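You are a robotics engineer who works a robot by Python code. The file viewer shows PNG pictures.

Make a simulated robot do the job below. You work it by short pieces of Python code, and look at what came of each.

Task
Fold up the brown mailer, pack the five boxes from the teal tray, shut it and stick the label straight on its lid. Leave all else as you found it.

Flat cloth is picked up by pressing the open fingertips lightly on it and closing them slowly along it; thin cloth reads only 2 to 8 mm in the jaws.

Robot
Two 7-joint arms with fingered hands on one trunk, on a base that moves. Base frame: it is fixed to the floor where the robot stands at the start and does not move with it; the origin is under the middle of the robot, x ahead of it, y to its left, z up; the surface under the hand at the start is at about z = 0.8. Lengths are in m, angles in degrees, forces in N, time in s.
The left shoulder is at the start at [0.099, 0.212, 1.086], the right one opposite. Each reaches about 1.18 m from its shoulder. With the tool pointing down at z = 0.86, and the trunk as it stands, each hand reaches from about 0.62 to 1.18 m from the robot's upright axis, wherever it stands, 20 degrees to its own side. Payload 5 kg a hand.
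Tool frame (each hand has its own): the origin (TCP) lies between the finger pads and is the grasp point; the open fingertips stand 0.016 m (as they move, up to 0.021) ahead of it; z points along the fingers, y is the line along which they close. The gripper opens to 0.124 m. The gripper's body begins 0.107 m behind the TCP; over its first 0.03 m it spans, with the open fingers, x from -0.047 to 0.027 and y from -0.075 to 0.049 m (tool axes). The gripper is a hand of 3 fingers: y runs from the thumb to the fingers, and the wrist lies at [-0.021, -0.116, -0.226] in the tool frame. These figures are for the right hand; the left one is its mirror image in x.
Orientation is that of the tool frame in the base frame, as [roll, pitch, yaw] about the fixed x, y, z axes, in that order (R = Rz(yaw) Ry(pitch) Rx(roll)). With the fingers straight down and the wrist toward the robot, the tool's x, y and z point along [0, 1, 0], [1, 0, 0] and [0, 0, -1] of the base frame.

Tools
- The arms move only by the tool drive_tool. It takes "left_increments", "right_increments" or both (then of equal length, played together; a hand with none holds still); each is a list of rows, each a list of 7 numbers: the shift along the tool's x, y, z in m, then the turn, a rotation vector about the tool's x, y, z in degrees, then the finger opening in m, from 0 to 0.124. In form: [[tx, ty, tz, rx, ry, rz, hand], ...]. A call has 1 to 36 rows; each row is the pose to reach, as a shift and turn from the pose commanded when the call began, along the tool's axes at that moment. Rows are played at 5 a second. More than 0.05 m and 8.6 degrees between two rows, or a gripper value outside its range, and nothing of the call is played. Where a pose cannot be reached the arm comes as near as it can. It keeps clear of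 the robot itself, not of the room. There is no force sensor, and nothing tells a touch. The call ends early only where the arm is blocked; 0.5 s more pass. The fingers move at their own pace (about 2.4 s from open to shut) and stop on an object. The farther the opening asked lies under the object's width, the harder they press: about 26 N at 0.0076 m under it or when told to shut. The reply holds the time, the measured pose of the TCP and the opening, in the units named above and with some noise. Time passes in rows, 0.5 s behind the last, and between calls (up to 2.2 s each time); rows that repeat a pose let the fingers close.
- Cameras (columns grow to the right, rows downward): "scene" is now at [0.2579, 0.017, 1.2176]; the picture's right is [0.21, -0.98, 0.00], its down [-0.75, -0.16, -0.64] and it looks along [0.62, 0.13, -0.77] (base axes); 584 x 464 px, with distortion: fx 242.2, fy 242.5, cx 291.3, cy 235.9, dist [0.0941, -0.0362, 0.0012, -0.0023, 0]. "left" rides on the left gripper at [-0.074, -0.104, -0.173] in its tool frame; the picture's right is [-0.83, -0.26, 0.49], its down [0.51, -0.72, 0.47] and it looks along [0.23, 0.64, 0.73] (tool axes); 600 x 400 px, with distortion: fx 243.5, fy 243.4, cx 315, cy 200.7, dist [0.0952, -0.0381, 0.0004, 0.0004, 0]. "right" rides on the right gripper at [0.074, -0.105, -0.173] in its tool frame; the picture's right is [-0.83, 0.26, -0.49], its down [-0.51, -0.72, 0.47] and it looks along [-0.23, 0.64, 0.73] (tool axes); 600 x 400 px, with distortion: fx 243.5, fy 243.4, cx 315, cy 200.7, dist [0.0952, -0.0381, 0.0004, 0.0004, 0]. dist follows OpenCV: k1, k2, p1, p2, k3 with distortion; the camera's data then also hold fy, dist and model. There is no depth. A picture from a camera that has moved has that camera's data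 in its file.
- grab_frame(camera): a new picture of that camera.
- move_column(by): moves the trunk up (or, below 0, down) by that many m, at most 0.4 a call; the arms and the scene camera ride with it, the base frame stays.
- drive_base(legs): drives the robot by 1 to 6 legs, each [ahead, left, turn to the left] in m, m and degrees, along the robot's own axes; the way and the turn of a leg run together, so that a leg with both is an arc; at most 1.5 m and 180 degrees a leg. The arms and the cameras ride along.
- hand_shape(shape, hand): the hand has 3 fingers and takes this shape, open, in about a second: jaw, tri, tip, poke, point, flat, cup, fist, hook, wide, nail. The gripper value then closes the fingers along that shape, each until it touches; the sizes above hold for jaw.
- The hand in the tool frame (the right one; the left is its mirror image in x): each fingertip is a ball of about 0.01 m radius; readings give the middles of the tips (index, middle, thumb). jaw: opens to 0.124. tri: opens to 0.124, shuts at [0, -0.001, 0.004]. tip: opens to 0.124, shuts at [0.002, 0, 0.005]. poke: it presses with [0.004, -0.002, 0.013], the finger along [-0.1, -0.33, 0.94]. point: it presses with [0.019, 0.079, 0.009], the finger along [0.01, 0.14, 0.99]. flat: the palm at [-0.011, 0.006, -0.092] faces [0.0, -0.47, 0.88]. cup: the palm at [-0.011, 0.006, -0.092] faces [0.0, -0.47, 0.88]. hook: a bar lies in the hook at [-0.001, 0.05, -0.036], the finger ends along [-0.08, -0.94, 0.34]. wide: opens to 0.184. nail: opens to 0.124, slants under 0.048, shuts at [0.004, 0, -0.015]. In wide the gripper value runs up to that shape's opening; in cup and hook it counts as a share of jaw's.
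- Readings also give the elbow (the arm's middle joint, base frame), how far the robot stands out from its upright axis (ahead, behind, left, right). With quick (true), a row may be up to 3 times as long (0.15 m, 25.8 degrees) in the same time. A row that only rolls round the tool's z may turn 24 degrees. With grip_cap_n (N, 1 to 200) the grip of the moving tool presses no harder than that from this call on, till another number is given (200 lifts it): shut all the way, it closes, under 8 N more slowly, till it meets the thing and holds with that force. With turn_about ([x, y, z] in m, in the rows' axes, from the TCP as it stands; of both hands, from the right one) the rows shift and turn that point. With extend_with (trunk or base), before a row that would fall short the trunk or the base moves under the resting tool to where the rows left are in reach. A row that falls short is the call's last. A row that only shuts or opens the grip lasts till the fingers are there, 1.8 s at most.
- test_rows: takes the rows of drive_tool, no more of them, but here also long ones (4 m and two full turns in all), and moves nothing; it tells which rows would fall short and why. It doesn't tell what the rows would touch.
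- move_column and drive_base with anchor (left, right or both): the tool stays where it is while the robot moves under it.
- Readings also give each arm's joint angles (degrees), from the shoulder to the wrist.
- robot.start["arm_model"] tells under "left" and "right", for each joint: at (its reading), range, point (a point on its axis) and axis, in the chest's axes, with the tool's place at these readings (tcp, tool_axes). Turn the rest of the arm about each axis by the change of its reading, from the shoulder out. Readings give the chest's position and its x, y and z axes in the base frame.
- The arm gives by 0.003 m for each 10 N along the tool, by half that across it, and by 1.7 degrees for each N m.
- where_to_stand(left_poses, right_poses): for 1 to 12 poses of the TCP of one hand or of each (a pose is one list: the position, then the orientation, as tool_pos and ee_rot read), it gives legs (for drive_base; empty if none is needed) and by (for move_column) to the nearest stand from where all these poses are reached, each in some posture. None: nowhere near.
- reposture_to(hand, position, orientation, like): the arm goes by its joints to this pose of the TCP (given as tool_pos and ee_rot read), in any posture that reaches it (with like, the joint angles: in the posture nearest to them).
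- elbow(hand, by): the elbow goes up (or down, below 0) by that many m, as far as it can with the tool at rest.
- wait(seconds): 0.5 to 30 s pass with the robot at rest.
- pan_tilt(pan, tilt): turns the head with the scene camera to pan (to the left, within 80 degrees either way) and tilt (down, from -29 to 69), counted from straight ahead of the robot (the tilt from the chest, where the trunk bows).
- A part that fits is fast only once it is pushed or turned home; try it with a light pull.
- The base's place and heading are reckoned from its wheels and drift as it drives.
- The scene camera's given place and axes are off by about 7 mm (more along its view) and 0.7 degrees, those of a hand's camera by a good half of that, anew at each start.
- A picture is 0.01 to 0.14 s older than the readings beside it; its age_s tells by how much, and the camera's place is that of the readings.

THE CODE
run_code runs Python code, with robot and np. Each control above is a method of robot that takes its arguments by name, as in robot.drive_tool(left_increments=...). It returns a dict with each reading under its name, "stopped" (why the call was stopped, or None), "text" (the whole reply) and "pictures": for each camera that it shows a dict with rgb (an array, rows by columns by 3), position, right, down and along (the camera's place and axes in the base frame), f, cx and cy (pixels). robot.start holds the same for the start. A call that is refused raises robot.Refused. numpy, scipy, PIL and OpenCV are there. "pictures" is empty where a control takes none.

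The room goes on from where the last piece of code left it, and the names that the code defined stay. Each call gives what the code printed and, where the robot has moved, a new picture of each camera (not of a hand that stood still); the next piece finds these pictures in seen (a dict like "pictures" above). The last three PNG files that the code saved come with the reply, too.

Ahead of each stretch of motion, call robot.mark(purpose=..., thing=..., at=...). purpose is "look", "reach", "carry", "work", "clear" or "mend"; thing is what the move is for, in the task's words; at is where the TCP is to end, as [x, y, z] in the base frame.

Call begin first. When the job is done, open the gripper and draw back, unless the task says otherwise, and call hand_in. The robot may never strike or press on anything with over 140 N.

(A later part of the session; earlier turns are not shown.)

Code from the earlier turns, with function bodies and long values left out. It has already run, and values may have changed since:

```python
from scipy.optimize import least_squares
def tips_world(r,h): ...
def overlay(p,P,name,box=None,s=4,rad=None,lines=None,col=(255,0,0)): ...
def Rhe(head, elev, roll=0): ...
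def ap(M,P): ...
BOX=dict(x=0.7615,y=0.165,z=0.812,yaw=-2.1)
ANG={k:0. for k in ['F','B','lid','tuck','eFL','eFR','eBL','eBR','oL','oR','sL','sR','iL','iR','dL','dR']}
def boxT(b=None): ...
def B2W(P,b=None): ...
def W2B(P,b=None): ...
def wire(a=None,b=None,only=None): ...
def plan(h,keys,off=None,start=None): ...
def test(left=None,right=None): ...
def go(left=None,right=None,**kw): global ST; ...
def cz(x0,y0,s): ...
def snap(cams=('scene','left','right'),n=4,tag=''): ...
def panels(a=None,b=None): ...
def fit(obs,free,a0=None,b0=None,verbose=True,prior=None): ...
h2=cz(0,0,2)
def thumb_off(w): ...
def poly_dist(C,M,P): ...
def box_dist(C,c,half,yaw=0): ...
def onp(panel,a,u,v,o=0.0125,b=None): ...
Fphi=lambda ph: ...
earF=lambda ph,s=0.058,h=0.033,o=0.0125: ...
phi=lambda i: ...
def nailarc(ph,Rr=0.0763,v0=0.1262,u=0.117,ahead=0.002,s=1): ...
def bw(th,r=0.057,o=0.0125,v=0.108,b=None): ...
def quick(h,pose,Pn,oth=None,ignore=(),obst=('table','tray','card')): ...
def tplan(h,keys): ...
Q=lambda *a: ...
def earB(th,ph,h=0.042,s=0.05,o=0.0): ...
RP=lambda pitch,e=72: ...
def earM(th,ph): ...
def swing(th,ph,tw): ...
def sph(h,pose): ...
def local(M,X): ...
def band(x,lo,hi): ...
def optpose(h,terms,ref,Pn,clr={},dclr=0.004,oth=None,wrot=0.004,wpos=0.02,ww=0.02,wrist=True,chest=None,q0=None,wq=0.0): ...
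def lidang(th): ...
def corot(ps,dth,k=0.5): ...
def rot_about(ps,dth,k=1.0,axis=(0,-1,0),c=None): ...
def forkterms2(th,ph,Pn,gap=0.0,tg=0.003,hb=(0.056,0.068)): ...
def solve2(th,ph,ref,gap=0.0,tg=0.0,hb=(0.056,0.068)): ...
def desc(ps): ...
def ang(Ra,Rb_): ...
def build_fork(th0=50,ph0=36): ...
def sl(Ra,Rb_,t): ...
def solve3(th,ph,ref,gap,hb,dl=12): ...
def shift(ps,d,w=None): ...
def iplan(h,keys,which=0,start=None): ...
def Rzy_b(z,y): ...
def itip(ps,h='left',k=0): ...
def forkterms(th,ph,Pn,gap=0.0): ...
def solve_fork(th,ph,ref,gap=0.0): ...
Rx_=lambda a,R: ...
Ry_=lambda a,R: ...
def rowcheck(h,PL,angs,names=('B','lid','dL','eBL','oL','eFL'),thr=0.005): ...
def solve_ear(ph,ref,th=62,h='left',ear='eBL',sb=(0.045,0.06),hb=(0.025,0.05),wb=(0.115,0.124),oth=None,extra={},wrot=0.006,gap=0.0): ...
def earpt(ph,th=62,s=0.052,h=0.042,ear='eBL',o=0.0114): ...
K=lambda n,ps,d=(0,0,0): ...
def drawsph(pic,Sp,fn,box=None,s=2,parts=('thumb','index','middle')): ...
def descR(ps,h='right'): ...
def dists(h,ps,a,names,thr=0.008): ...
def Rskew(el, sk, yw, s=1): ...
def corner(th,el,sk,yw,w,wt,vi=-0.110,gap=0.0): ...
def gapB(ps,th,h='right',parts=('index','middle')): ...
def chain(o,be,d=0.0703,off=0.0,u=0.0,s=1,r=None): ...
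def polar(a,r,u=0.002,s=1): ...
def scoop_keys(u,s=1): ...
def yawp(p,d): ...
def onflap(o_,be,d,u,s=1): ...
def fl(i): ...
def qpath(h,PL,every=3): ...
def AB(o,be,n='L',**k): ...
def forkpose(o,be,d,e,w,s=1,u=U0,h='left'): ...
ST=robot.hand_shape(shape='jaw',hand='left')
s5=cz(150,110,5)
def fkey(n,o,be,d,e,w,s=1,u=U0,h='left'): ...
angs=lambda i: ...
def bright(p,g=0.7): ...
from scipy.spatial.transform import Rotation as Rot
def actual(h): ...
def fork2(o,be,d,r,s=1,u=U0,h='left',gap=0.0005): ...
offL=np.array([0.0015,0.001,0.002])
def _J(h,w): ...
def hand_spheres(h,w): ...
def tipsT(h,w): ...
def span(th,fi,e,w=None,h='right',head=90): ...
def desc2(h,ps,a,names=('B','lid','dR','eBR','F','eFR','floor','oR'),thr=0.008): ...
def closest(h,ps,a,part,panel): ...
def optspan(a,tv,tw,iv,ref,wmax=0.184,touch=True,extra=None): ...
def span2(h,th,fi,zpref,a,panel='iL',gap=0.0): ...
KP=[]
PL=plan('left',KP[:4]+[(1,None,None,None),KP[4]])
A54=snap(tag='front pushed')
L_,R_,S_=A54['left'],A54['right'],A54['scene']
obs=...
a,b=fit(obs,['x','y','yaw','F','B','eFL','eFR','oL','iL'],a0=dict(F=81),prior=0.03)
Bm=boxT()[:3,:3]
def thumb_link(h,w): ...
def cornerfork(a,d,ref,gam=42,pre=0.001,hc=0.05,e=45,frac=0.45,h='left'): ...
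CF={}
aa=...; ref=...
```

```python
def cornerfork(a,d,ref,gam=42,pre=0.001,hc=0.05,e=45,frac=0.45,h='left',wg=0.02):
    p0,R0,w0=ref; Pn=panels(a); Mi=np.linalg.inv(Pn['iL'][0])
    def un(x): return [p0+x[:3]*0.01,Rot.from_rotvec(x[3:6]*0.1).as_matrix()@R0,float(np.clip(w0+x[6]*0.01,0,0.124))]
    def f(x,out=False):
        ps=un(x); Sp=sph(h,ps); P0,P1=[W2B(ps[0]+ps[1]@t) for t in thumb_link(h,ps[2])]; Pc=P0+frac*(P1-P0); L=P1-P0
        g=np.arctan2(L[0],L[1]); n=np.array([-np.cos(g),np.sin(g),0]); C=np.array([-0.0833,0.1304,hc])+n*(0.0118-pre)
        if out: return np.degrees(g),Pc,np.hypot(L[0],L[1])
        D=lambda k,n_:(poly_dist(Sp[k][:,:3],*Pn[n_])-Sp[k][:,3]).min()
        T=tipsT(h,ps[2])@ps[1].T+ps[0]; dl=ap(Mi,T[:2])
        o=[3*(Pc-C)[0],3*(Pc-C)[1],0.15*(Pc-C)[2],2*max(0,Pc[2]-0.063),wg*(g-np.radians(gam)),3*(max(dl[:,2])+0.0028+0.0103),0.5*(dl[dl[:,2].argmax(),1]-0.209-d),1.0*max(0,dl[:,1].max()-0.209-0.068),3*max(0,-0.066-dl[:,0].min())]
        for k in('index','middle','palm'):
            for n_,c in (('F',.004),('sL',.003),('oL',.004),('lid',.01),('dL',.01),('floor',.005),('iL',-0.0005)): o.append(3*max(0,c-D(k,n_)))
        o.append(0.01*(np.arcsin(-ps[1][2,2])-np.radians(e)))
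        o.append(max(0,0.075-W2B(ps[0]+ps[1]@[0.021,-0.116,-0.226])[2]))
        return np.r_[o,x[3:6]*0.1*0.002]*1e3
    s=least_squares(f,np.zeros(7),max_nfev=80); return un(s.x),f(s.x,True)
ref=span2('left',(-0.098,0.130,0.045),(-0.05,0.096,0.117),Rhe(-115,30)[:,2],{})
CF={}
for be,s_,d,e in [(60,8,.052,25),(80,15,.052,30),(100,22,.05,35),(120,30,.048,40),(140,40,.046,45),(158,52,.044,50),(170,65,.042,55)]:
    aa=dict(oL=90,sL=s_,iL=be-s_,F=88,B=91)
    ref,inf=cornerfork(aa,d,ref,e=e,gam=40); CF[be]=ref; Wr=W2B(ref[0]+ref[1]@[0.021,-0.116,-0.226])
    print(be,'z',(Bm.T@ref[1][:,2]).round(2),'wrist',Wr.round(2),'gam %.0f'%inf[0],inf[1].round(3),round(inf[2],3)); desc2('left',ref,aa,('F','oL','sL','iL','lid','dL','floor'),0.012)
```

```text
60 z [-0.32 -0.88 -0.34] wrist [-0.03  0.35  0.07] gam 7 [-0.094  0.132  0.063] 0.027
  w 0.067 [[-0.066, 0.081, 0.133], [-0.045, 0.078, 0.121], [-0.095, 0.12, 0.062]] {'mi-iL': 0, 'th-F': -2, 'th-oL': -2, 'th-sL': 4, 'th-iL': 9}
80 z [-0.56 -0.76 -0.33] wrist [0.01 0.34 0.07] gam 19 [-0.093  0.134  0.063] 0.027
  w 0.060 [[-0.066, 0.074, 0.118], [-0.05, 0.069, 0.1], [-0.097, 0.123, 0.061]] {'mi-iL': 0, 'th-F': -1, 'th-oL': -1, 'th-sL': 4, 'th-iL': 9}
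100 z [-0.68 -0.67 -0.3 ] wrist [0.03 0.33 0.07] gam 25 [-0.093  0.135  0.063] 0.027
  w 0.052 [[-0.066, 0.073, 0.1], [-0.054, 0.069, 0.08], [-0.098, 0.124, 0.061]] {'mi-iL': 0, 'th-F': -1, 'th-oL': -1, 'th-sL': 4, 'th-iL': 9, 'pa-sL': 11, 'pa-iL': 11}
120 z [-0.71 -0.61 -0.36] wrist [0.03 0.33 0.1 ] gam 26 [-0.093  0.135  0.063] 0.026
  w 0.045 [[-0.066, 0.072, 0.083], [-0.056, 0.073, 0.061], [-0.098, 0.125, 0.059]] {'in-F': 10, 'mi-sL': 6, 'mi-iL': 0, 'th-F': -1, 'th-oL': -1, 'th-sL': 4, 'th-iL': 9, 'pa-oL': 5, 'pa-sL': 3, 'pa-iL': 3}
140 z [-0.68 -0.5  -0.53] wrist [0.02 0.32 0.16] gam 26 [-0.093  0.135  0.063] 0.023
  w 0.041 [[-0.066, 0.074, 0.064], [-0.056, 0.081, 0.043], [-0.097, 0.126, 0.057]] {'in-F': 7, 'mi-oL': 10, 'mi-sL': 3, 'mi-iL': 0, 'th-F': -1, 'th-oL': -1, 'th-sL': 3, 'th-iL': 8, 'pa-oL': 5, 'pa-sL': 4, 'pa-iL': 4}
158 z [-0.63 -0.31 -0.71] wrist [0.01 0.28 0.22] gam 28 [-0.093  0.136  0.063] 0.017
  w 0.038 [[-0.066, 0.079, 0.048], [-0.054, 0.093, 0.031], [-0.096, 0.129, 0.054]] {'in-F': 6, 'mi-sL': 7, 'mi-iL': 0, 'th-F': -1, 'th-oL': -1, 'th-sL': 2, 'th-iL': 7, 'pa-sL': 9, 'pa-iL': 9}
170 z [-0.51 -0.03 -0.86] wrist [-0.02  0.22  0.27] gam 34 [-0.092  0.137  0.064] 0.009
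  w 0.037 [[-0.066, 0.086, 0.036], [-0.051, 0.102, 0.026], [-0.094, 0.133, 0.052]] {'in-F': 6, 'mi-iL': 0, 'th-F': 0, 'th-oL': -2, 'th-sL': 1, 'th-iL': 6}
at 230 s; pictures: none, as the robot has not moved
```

```python
def flapcfg(al,s_,n='L'):
    """outer-wall angle for which the inner wall (slope al below level) lies on the ears' top; capped at 90"""
    for o in np.arange(90,70,-0.25):
        a={'o'+n:o,'s'+n:s_,'i'+n:180+al-o-s_}; M=panels(a)['i'+n][0]
        if ap(np.linalg.inv(M),B2W([0,(1 if n=='L' else -1)*0.1248,0.0708]))[2]<=0.0003: break
    return a
def tfork(a,d,th,ref,e=60,uf=-0.045,h='left',Fc=True):
    p0,R0,w0=ref; Pn=panels(a); Mi=np.linalg.inv(Pn['iL'][0]); th=np.array(th)
    def un(x): return [p0+x[:3]*0.01,Rot.from_rotvec(x[3:6]*0.1).as_matrix()@R0,float(np.clip(w0+x[6]*0.01,0,0.124))]
    def f(x):
        ps=un(x); Sp=sph(h,ps); D=lambda k,n_:(poly_dist(Sp[k][:,:3],*Pn[n_])-Sp[k][:,3]).min()
        T=tipsT(h,ps[2])@ps[1].T+ps[0]; dl=ap(Mi,T[:2]); t=W2B(T[2])
        o=[3*(t-th)[0],3*(t-th)[1],0.3*(t-th)[2],3*(max(dl[:,2])+0.0028+0.0103),0.7*(dl[dl[:,2].argmax(),1]-0.209-d),0.3*(dl[:,0].mean()-uf),3*max(0,-0.066-dl[:,0].min()),0.15*(dl[0,2]-dl[1,2])]
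        for k in('index','middle','palm'):
            for n_,c in (('F',.005),('sL',.004),('oL',.004),('lid',.012),('dL',.012),('floor',.006),('iL',-0.0005)): o.append(3*max(0,c-D(k,n_)))
        o+=[2*max(0,0.001-D('thumb','oL')),2*max(0,0.002-D('thumb','sL')),2*max(0,(-0.002 if Fc else 0.001)-D('thumb','F'))]
        o.append(0.02*(np.arcsin(-ps[1][2,2])-np.radians(e)))
        return np.r_[o,x[3:6]*0.1*0.004]*1e3
    s=least_squares(f,np.zeros(7),max_nfev=80); return un(s.x)
ref=[KP[3][1]+offL,KP[3][2],KP[3][3]]; TF={}
for al,s_,d,e,tw in [(-20,10,.052,38,.056),(0,15,.05,46,.054),(20,25,.049,55,.052),(40,35,.048,64,.048),(56,46,.047,72,.044),(68,58,.046,78,.042)]:
    aa=flapcfg(al,s_) if al>=20 else dict(oL=89,sL=s_,iL=91+al-s_); aa.update(F=91,B=91)
    ref=tfork(aa,d,(-0.0915,0.114,tw),ref,e=e); TF[al]=(ref,aa); Wr=W2B(ref[0]+ref[1]@[0.021,-0.116,-0.226])
    print(al,aa,'z',(Bm.T@ref[1][:,2]).round(2),'y',(Bm.T@ref[1][:,1]).round(2),'wrist',Wr.round(2)); desc2('left',ref,aa,('F','oL','sL','iL','lid','dL','floor'),0.012)
```

```text
-20 {'oL': 89, 'sL': 10, 'iL': 61, 'F': 91, 'B': 91} z [ 0.2  -0.76 -0.63] y [ 0.54 -0.45  0.71] wrist [-0.16  0.33  0.14]
  w 0.061 [[-0.055, 0.073, 0.115], [-0.035, 0.084, 0.107], [-0.091, 0.114, 0.055]] {'in-iL': 4, 'mi-iL': 0, 'th-F': -1, 'th-oL': 2, 'th-sL': 8, 'th-iL': 12}
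0 {'oL': 89, 'sL': 15, 'iL': 76, 'F': 91, 'B': 91} z [ 0.09 -0.67 -0.74] y [ 0.58 -0.57  0.59] wrist [-0.14  0.32  0.17]
  w 0.054 [[-0.055, 0.067, 0.098], [-0.035, 0.079, 0.09], [-0.092, 0.114, 0.053]] {'in-iL': 9, 'mi-iL': 0, 'th-F': -1, 'th-oL': 1, 'th-sL': 7, 'th-iL': 11}
20 {'oL': np.float64(81.0), 'sL': 25, 'iL': np.float64(94.0), 'F': 91, 'B': 91} z [ 0.07 -0.56 -0.82] y [ 0.7  -0.56  0.44] wrist [-0.15  0.3   0.2 ]
  w 0.041 [[-0.055, 0.074, 0.081], [-0.037, 0.088, 0.072], [-0.091, 0.114, 0.051]] {'mi-iL': 0, 'th-F': -1, 'th-oL': 5, 'th-sL': 9, 'th-iL': 9}
40 {'oL': np.float64(86.25), 'sL': 35, 'iL': np.float64(98.75), 'F': 91, 'B': 91} z [-0.06 -0.43 -0.9 ] y [ 0.73 -0.64  0.26] wrist [-0.13  0.28  0.22]
  w 0.039 [[-0.054, 0.07, 0.064], [-0.037, 0.086, 0.056], [-0.091, 0.114, 0.047]] {'mi-iL': 0, 'th-F': -1, 'th-oL': 2, 'th-sL': 6, 'th-iL': 6}
56 {'oL': np.float64(88.0), 'sL': 46, 'iL': np.float64(102.0), 'F': 91, 'B': 91} z [-0.09 -0.29 -0.95] y [ 0.78 -0.62  0.12] wrist [-0.13  0.25  0.25]
  w 0.036 [[-0.053, 0.073, 0.051], [-0.038, 0.091, 0.044], [-0.091, 0.114, 0.043]] {'mi-iL': 0, 'th-F': -1, 'th-oL': 1, 'th-sL': 5, 'th-iL': 4}
68 {'oL': np.float64(88.5), 'sL': 58, 'iL': np.float64(101.5), 'F': 91, 'B': 91} z [-0.11 -0.17 -0.98] y [ 0.83 -0.56  0.  ] wrist [-0.13  0.22  0.26]
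  w 0.033 [[-0.052, 0.077, 0.042], [-0.039, 0.097, 0.037], [-0.091, 0.114, 0.041]] {'mi-iL': 0, 'th-F': -1, 'th-oL': 2, 'th-sL': 5, 'th-iL': 2}
at 230 s; pictures: none, as the robot has not moved
```

```python
offL=np.array([0.0008,0.0012,0.002])
kk=lambda n,ps:(n,ps[0]-offL,ps[1],ps[2])
PL=plan('left',[(3,)+KP[3][1:],kk(2,TF[-20][0]),kk(3,TF[0][0]),kk(3,TF[20][0]),kk(3,TF[40][0])])
test(PL)
robot.mark(purpose='work',thing='left inner wall and front wall of the mailer',at=PL[-1][0].tolist())
go(PL,grip_cap_n=10)
A55=snap(tag='T 40')
L_,R_,S_=A55['left'],A55['right'],A55['scene']
aa=TF[40][1]
overlay(bright(R_,0.6),None,'c.png',(0,130,200,400),4)
overlay(bright(L_),tips_world(ST,'left'),'b.png',None,2,0.01,lines=wire(aa))
overlay(S_,None,'a.png',(150,110,430,300),5,lines=wire(aa))
print(W2B(tips_world(ST,'left')).round(3))
```

```text
left 14 rows, max step [0.004 8.399]
every row is in reach
left fingertips at the last pose, as now bent (base frame): [[0.65, 0.226, 0.87], [0.668, 0.241, 0.863], [0.589, 0.285, 0.847]]
left pos [0.6239 0.2604 0.8624] err mm [1.4 1.  3.6] rot err [-0.2 -0.1  0.1] w 0.0479 jaw q [ 119.   68. -124.  132.   27.  -14.   71.] elb [0.39 0.81 1.22]
right pos [0.784  0.0578 0.8188] err mm [2.6 0.8 1.5] rot err [ 0.5  0.4 -0.2] w 0.0048 jaw q [ 38.  47. -34. 113.  36. -14.  54.] elb [ 0.26 -0.39  0.9 ]
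t 233.1 stopped None
["left joints allow a turn about the tool's z of: [360.0, -130.0]"]
[[-0.053  0.069  0.066]
 [-0.03   0.079  0.06 ]
 [-0.091  0.114  0.049]]
at 233 s; pictures: scene, left, c.png, b.png, a.png
```

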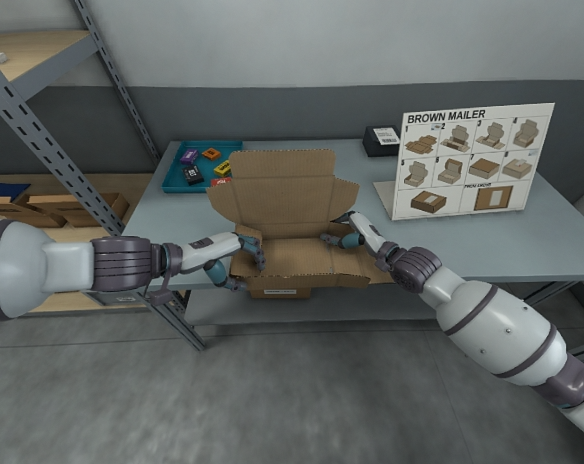

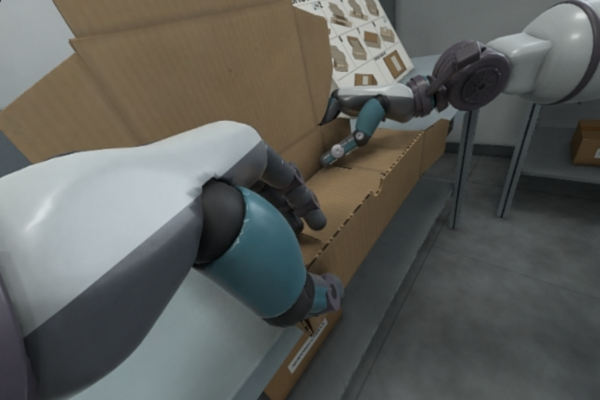

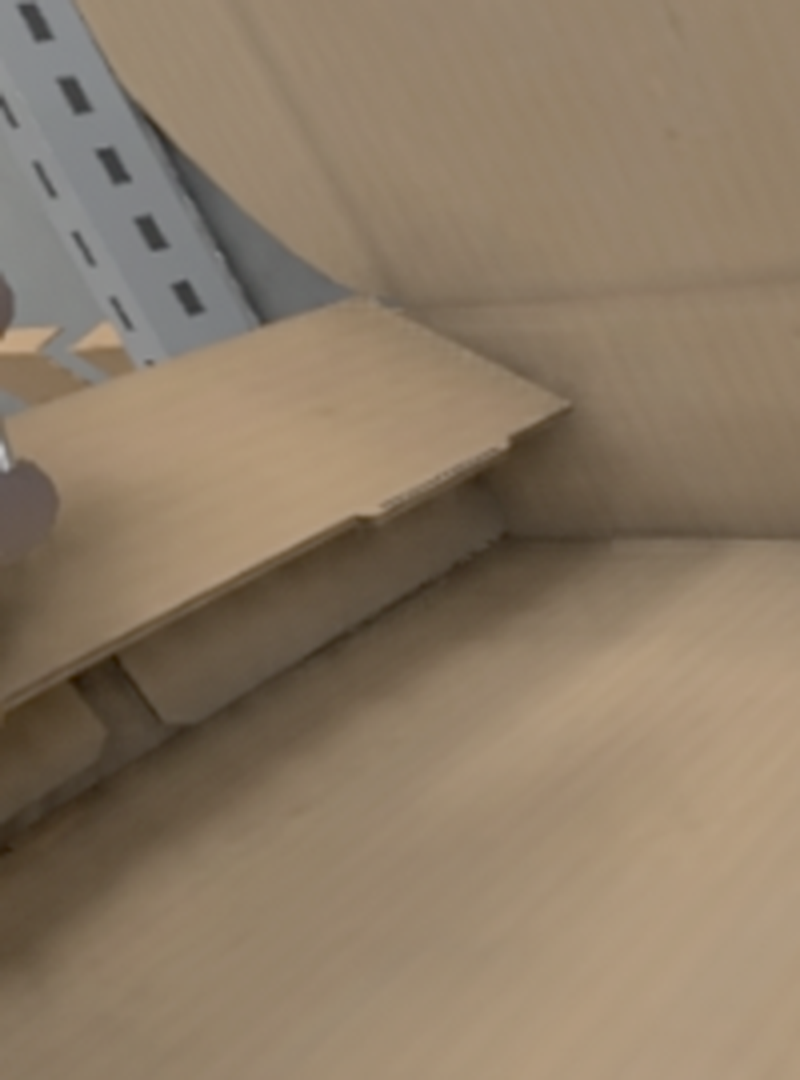

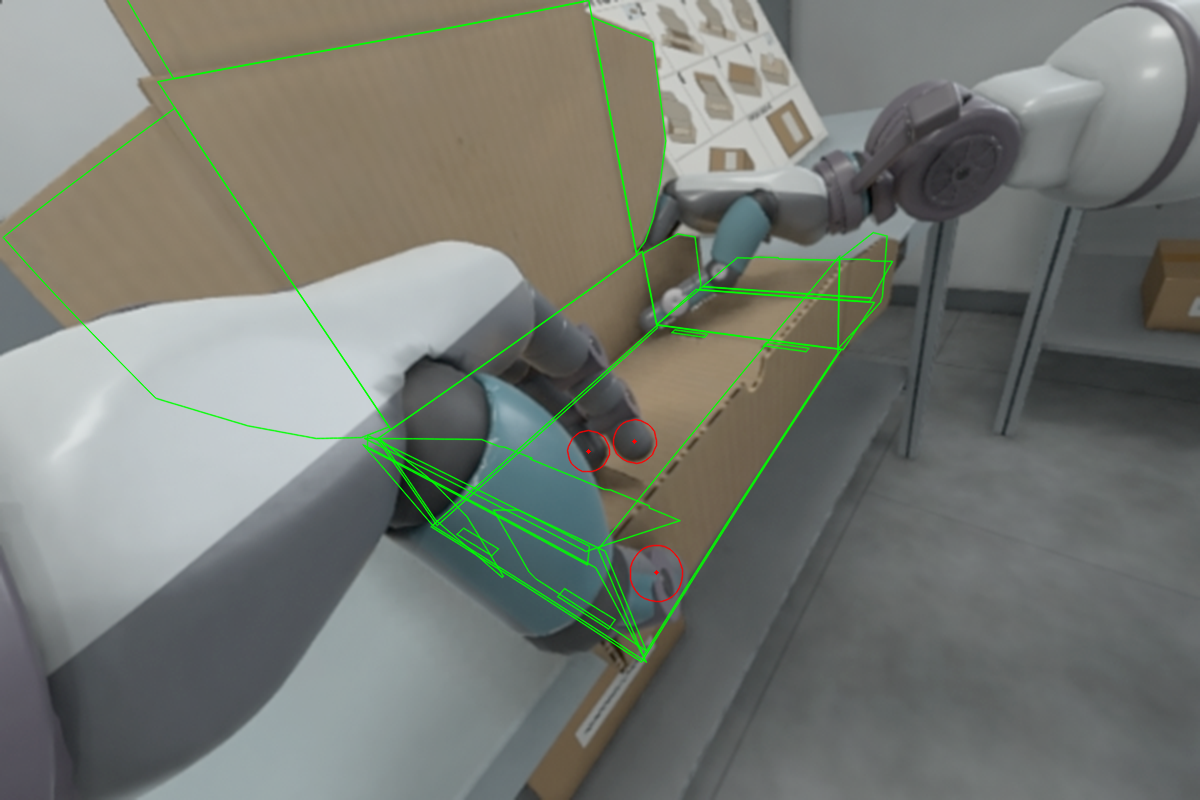

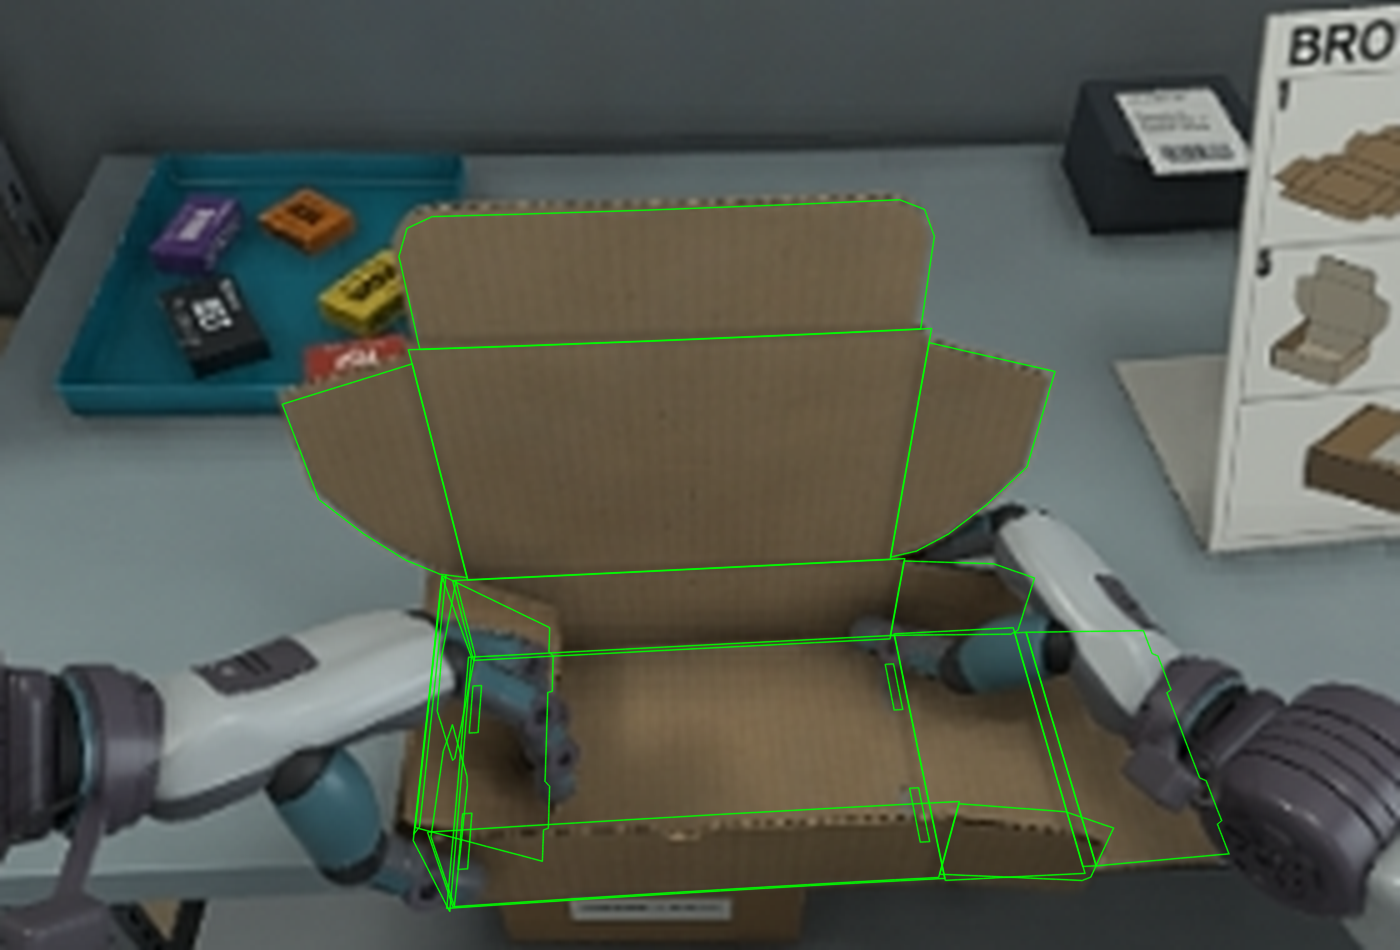

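```python
zr=cz(0,130,4)
overlay(bright(L_),None,'b.png',(260,100,460,350),5)
obs=[(L_,'F',(-.1548,-.1262,-.0014),h2(847,262)),(L_,'eFR',(-.137,-.2025,-.0014),h2(897,243)),(L_,'B',(.1548,-.1262,-.0014),h2(641,252)),
(L_,'F',((-.1548,.1262,-.0014),(-.1548,-.1262,-.0014)),h2(647,505)),(L_,'F',((-.1548,.1262,-.0014),(-.1548,-.1262,-.0014)),h2(715,418)),
(R_,'floor',(.0818,.126,0),zr(506,538)),(R_,'eBL',(.089,.2025,0),zr(168,720)),(R_,'eFL',(-.089,.2025,0),zr(105,732)),
(R_,'iL',(.0757,.2793,-.0028),zr(570,402)),(R_,'iL',(.031,.2822,-.0028),zr(377,516)),(R_,'iL',(.079,.209,-.0028),zr(358,296)),
(S_,'F',((-.1548,.1262,-.0014),(-.1548,-.1262,-.0014)),s5(600,830)),(S_,'F',(-.1548,-.1262,-.0014),s5(955,816)),(S_,'dR',(.286,-.181,0),s5(1050,367)),(S_,'dL',(.286,.181,0),s5(279,397)),(S_,'oL',(.083,.202,-.0028),s5(427,570)),(S_,'iL',(.0757,.2793,-.0028),s5(555,608)),(S_,'floor',(-.0265,-.1225,0),s5(905,787)),(S_,'oL',(-.083,.202,-.0028),s5(398,825))]
a,b=fit(obs,['x','y','yaw','F','B','eFL','eBL','oL','sL','iL'],a0=dict(aa,F=86),prior=0.03)
print(W2B(tips_world(ST,'left'),b).round(4))
Pn=panels(a,b)
for n in('eFL','eBL','sL'):
    M,P=Pn[n]; print(n,W2B(ap(M,P),b).round(4).tolist()[:6])
print((ap(np.linalg.inv(Pn['iL'][0]),tips_world(ST,'left'))).round(4)); print((ap(np.linalg.inv(Pn['F'][0]),tips_world(ST,'left'))).round(4))
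```

```text
{'x': (np.float64(0.7002), np.float64(0.8)), 'y': (np.float64(0.1724), np.float64(1.2)), 'yaw': (np.float64(2.2604), np.float64(0.3)), 'F': (np.float64(85.6), np.float64(0.8)), 'B': (np.float64(91.0), np.float64(0.7)), 'eFL': (np.float64(94.5), np.float64(2.4)), 'eBL': (np.float64(88.3), np.float64(2.1)), 'oL': (np.float64(85.7), np.float64(1.7)), 'sL': (np.float64(23.1), np.float64(13.8)), 'iL': (np.float64(100.6), np.float64(13.4))}
res [1.5 1.7 1.3 0.5 0.8 1.5 0.1 1.3 1.9 1.3 0.6 0.2 1.  1.1 0.4 0.7 0.3 0.1 1.7]
[[-0.0564  0.064   0.0663]
 [-0.0334  0.0741  0.0601]
 [-0.0951  0.108   0.0495]]
eFL [[-0.0822, 0.1248, 0.002], [-0.0098, 0.1191, 0.0075], [-0.0066, 0.1189, 0.0116], [-0.0103, 0.1189, 0.0594], [-0.0366, 0.1209, 0.0702], [-0.0873, 0.1248, 0.0696]]
eBL [[0.0817, 0.1248, 0.002], [0.0089, 0.1269, 0.0007], [0.0054, 0.127, 0.0045], [0.0045, 0.127, 0.0525], [0.0298, 0.1263, 0.0656], [0.0805, 0.1248, 0.0698]]
sL [[-0.079, 0.1331, 0.0709], [-0.079, 0.1309, 0.0776], [0.079, 0.1309, 0.0776], [0.079, 0.1331, 0.0709]]
[[-0.0564  0.2742 -0.0246]
 [-0.0334  0.2684 -0.0143]
 [-0.0951  0.2441  0.0116]]
[[-0.1473  0.064   0.0291]
 [-0.1394  0.0741  0.0516]
 [-0.1336  0.108  -0.0108]]
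at 233 s; pictures: b.png
```

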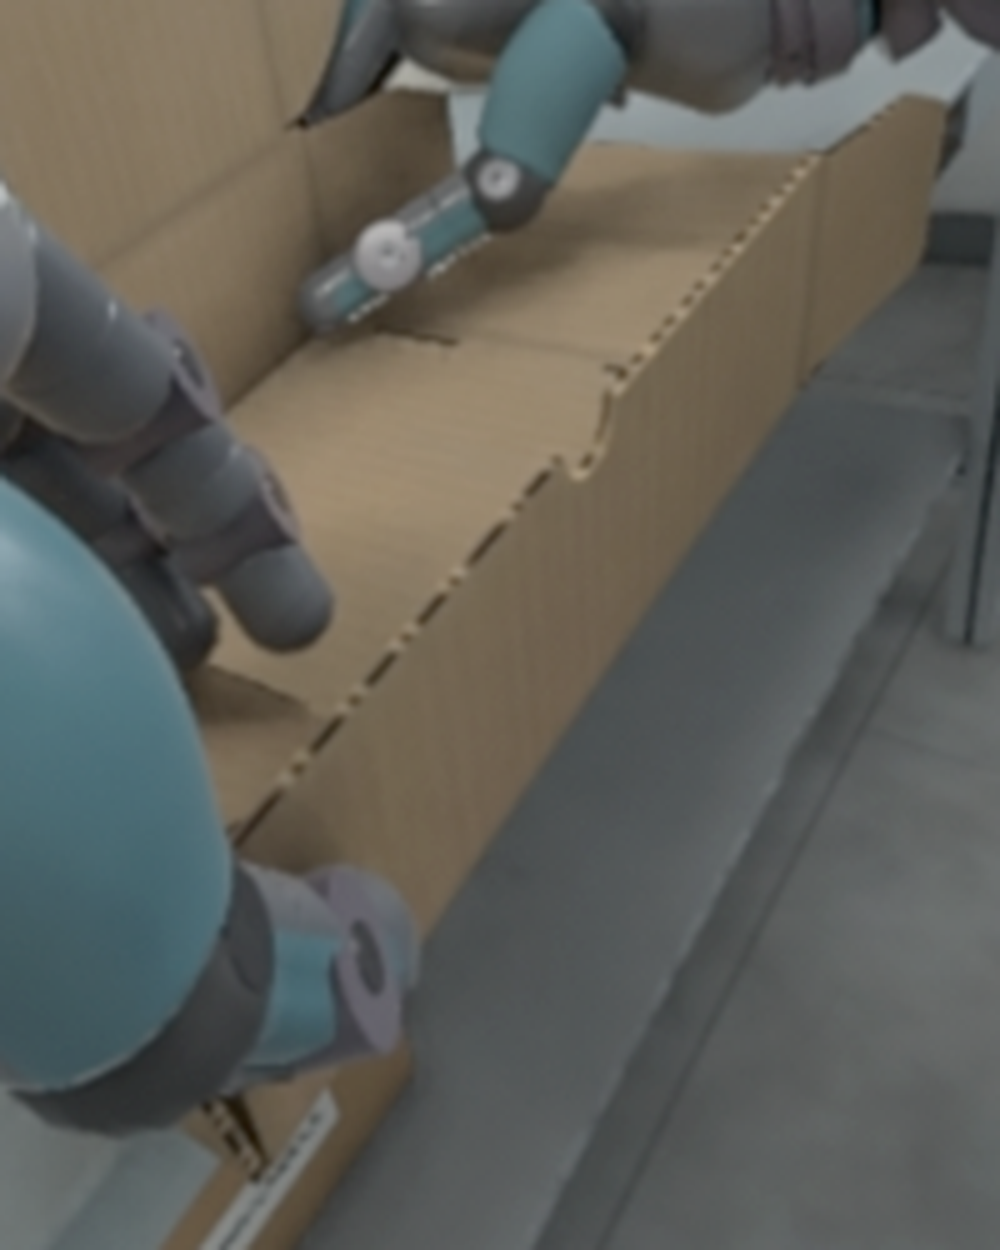

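```python
BOX.update(x=0.700,y=0.1718,yaw=2.4); Bm=boxT()[:3,:3]
ANG.update({k:float(a[k]) for k in('F','B','eFL','eBL','oL','sL','iL')})
ref=TF[40][0]; ks=[]
for n,al,s_,d,e,tw in [(3,52,40,.046,68,.046),(4,70,58,.045,76,.042)]:
    aa=flapcfg(al,s_); aa.update(F=91,B=91)
    ref=tfork(aa,d,(-0.0905,0.115,tw),ref,e=e,uf=-0.043); ks.append(kk(n,ref))
    desc2('left',ref,aa,('F','oL','sL','iL','lid','dL','floor'),0.012)
PL=plan('left',ks); test(PL)
go(PL)
A56=snap(tag='T 65')
L_,R_,S_=A56['left'],A56['right'],A56['scene']
overlay(bright(R_,0.6),None,'c.png',(0,130,200,400),4)
overlay(bright(L_),None,'b.png',(260,100,460,350),5)
overlay(S_,None,'a.png',(150,110,430,300),5,lines=wire(aa))
print(W2B(tips_world(ST,'left')).round(3))
```

```text
w 0.038 [[-0.051, 0.073, 0.056], [-0.036, 0.09, 0.048], [-0.091, 0.115, 0.044]] {'mi-iL': 0, 'th-F': -2, 'th-oL': 1, 'th-sL': 5, 'th-iL': 5}
  w 0.034 [[-0.05, 0.079, 0.043], [-0.037, 0.098, 0.037], [-0.091, 0.115, 0.041]] {'mi-iL': 0, 'th-F': -2, 'th-oL': 1, 'th-sL': 4, 'th-iL': 2}
left 7 rows, max step [0.004 3.177]
every row is in reach
left fingertips at the last pose, as now bent (base frame): [[0.65, 0.245, 0.846], [0.67, 0.26, 0.84], [0.602, 0.283, 0.845]]
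left pos [0.6288 0.265  0.8564] err mm [ 1.2 -3.7 10.3] rot err [-1.1 -1.3 -0.9] w 0.0402 jaw q [ 125.   61. -126.  134.   37.  -33.   72.] elb [0.43 0.78 1.25]
right pos [0.7811 0.0591 0.8215] err mm [-0.3  2.1  4.2] rot err [ 0.5  0.  -0. ] w 0.0032 jaw q [ 38.  47. -34. 113.  35. -13.  54.] elb [ 0.26 -0.39  0.9 ]
t 234.9 stopped None
["left joints allow a turn about the tool's z of: [20.0, -120.0]"]
[[-0.055  0.076  0.055]
 [-0.028  0.084  0.049]
 [-0.085  0.107  0.051]]
at 235 s; pictures: scene, left, c.png, b.png, a.png
```

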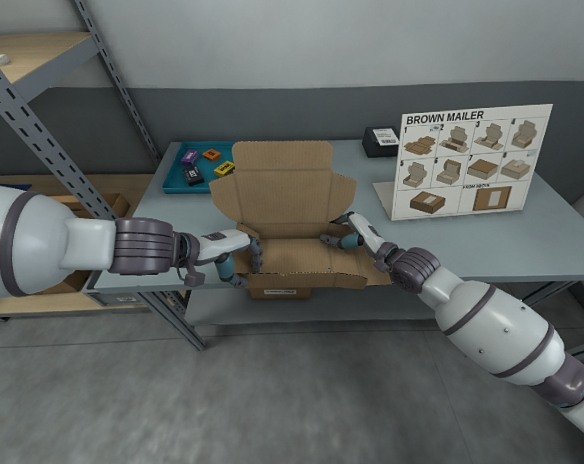

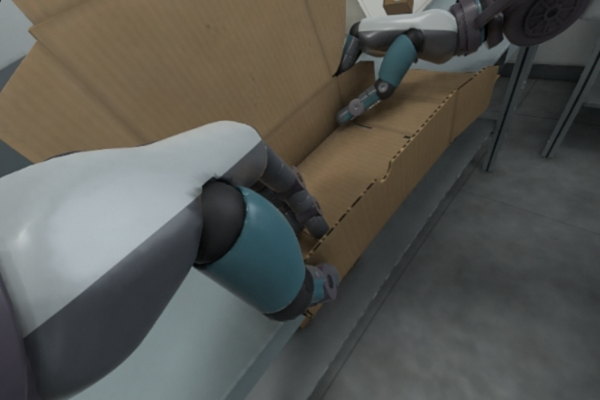

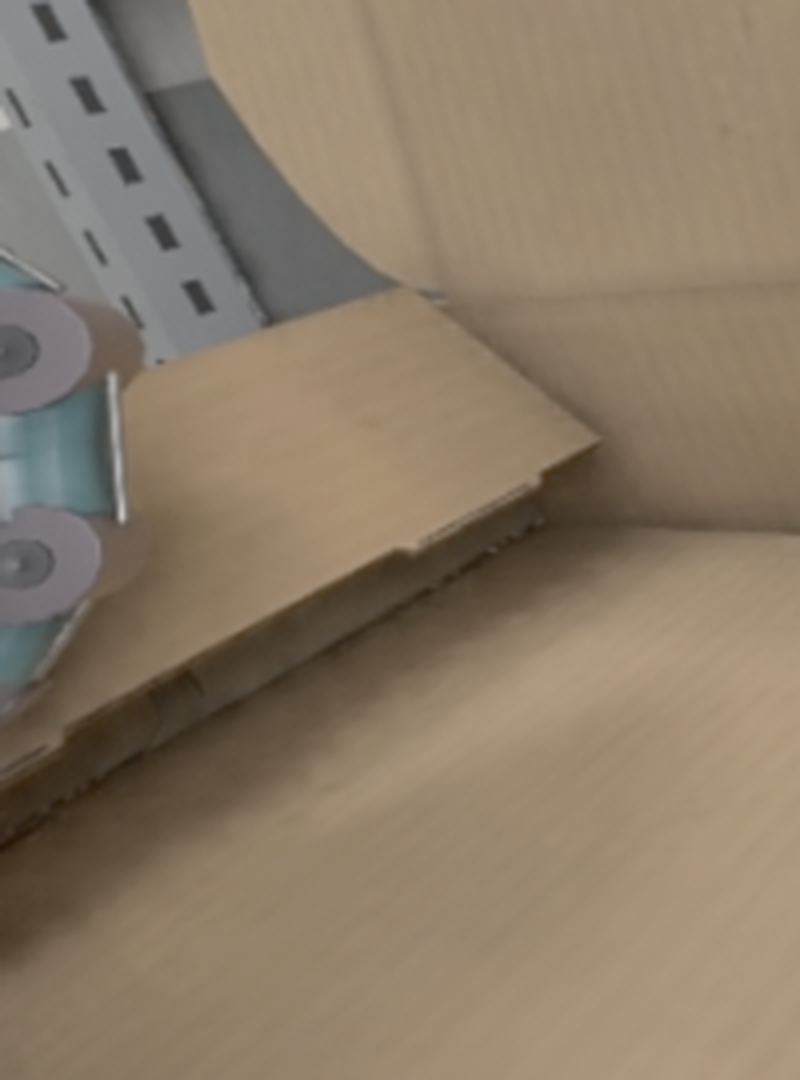

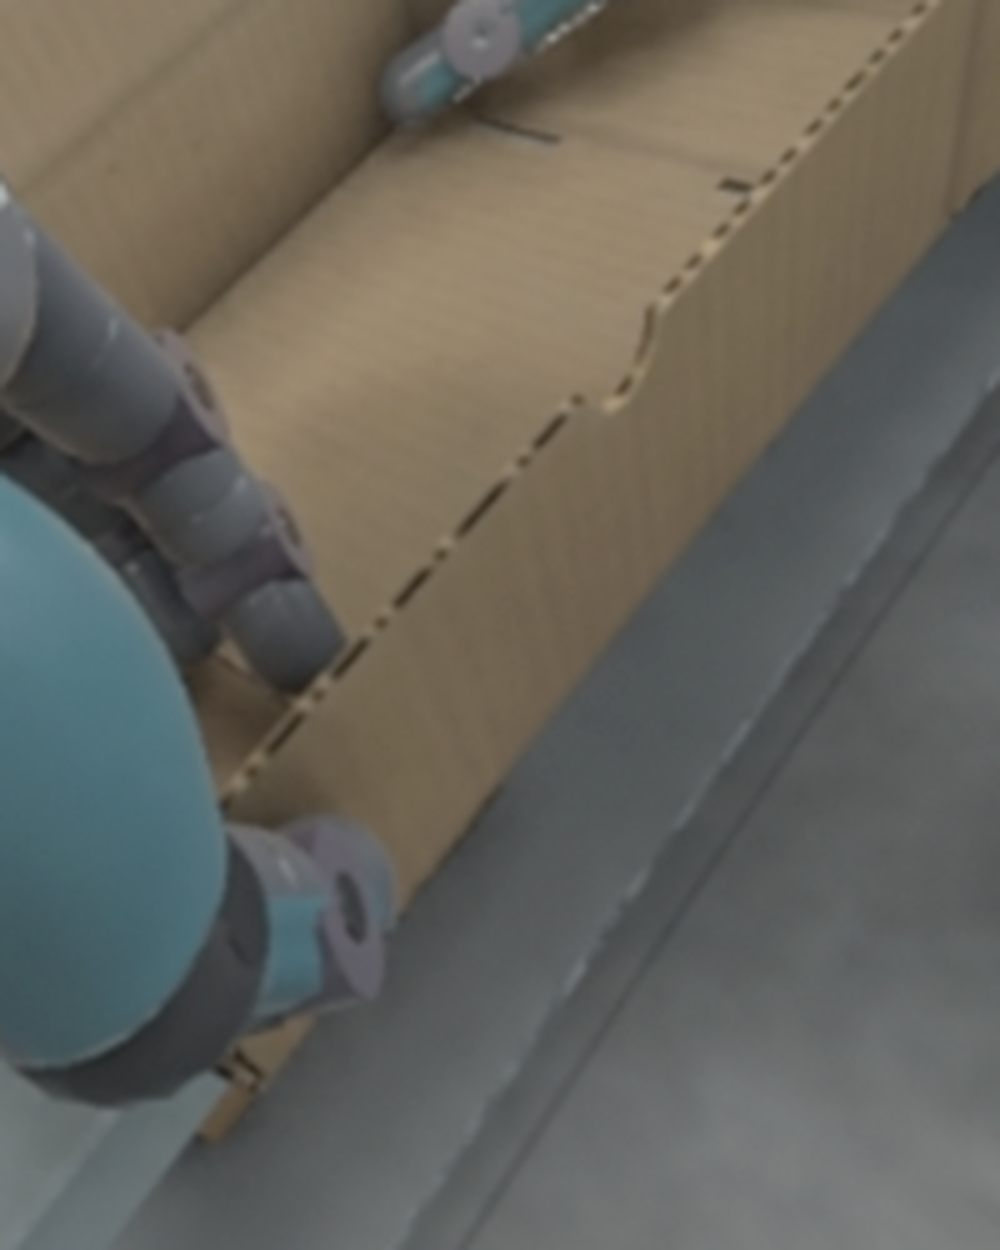

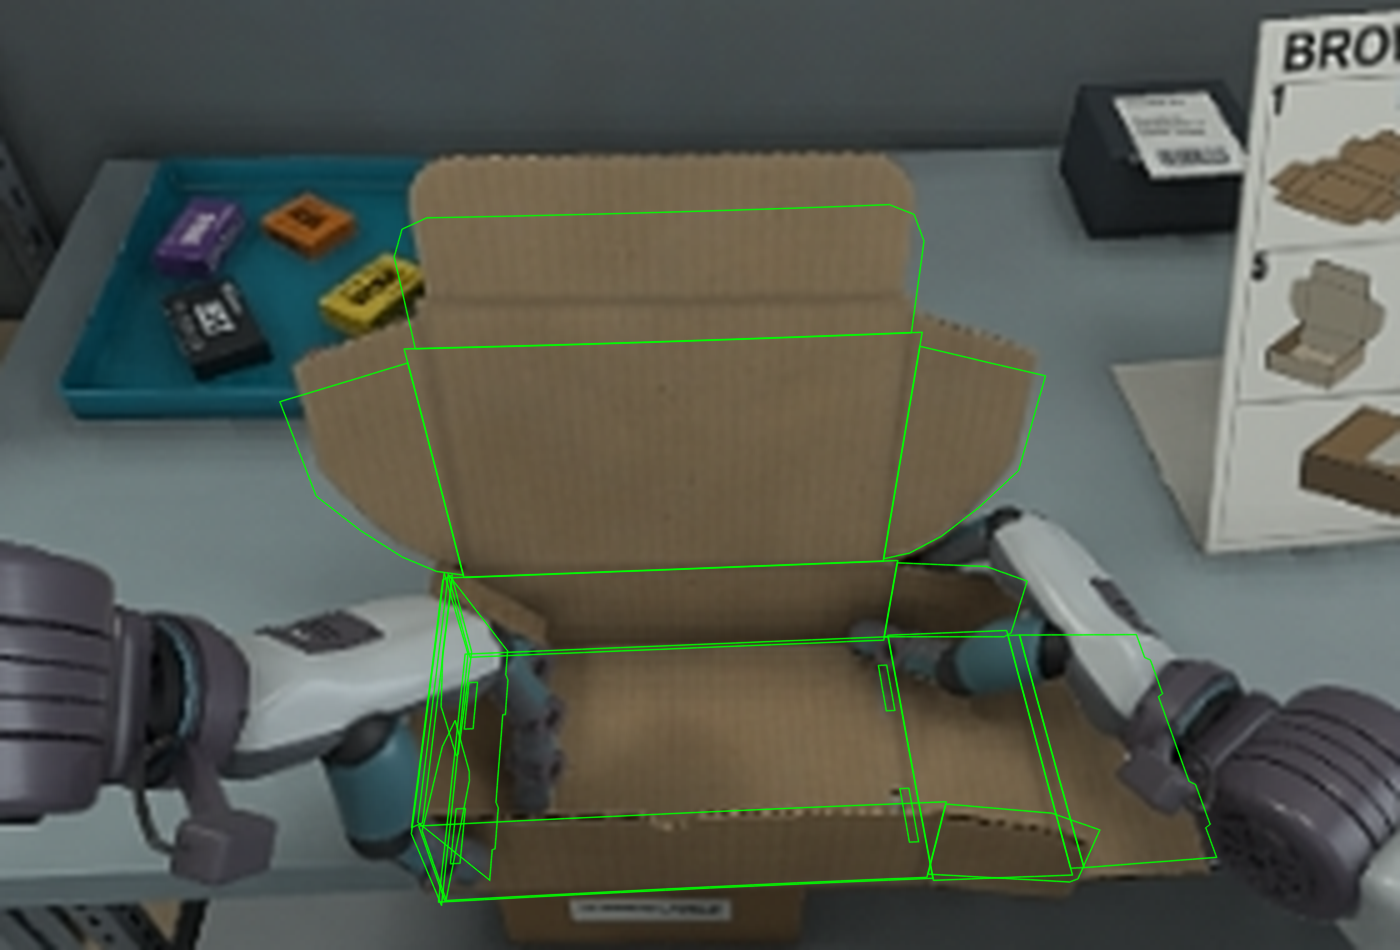

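```python
zl=cz(260,100,5)
overlay(bright(S_),None,'a.png',(215,205,295,300),11)
overlay(bright(R_,0.6),None,'c.png',None,2)
overlay(bright(L_),None,'b.png',None,2)
```

```text
at 235 s; pictures: a.png, c.png, b.png
```

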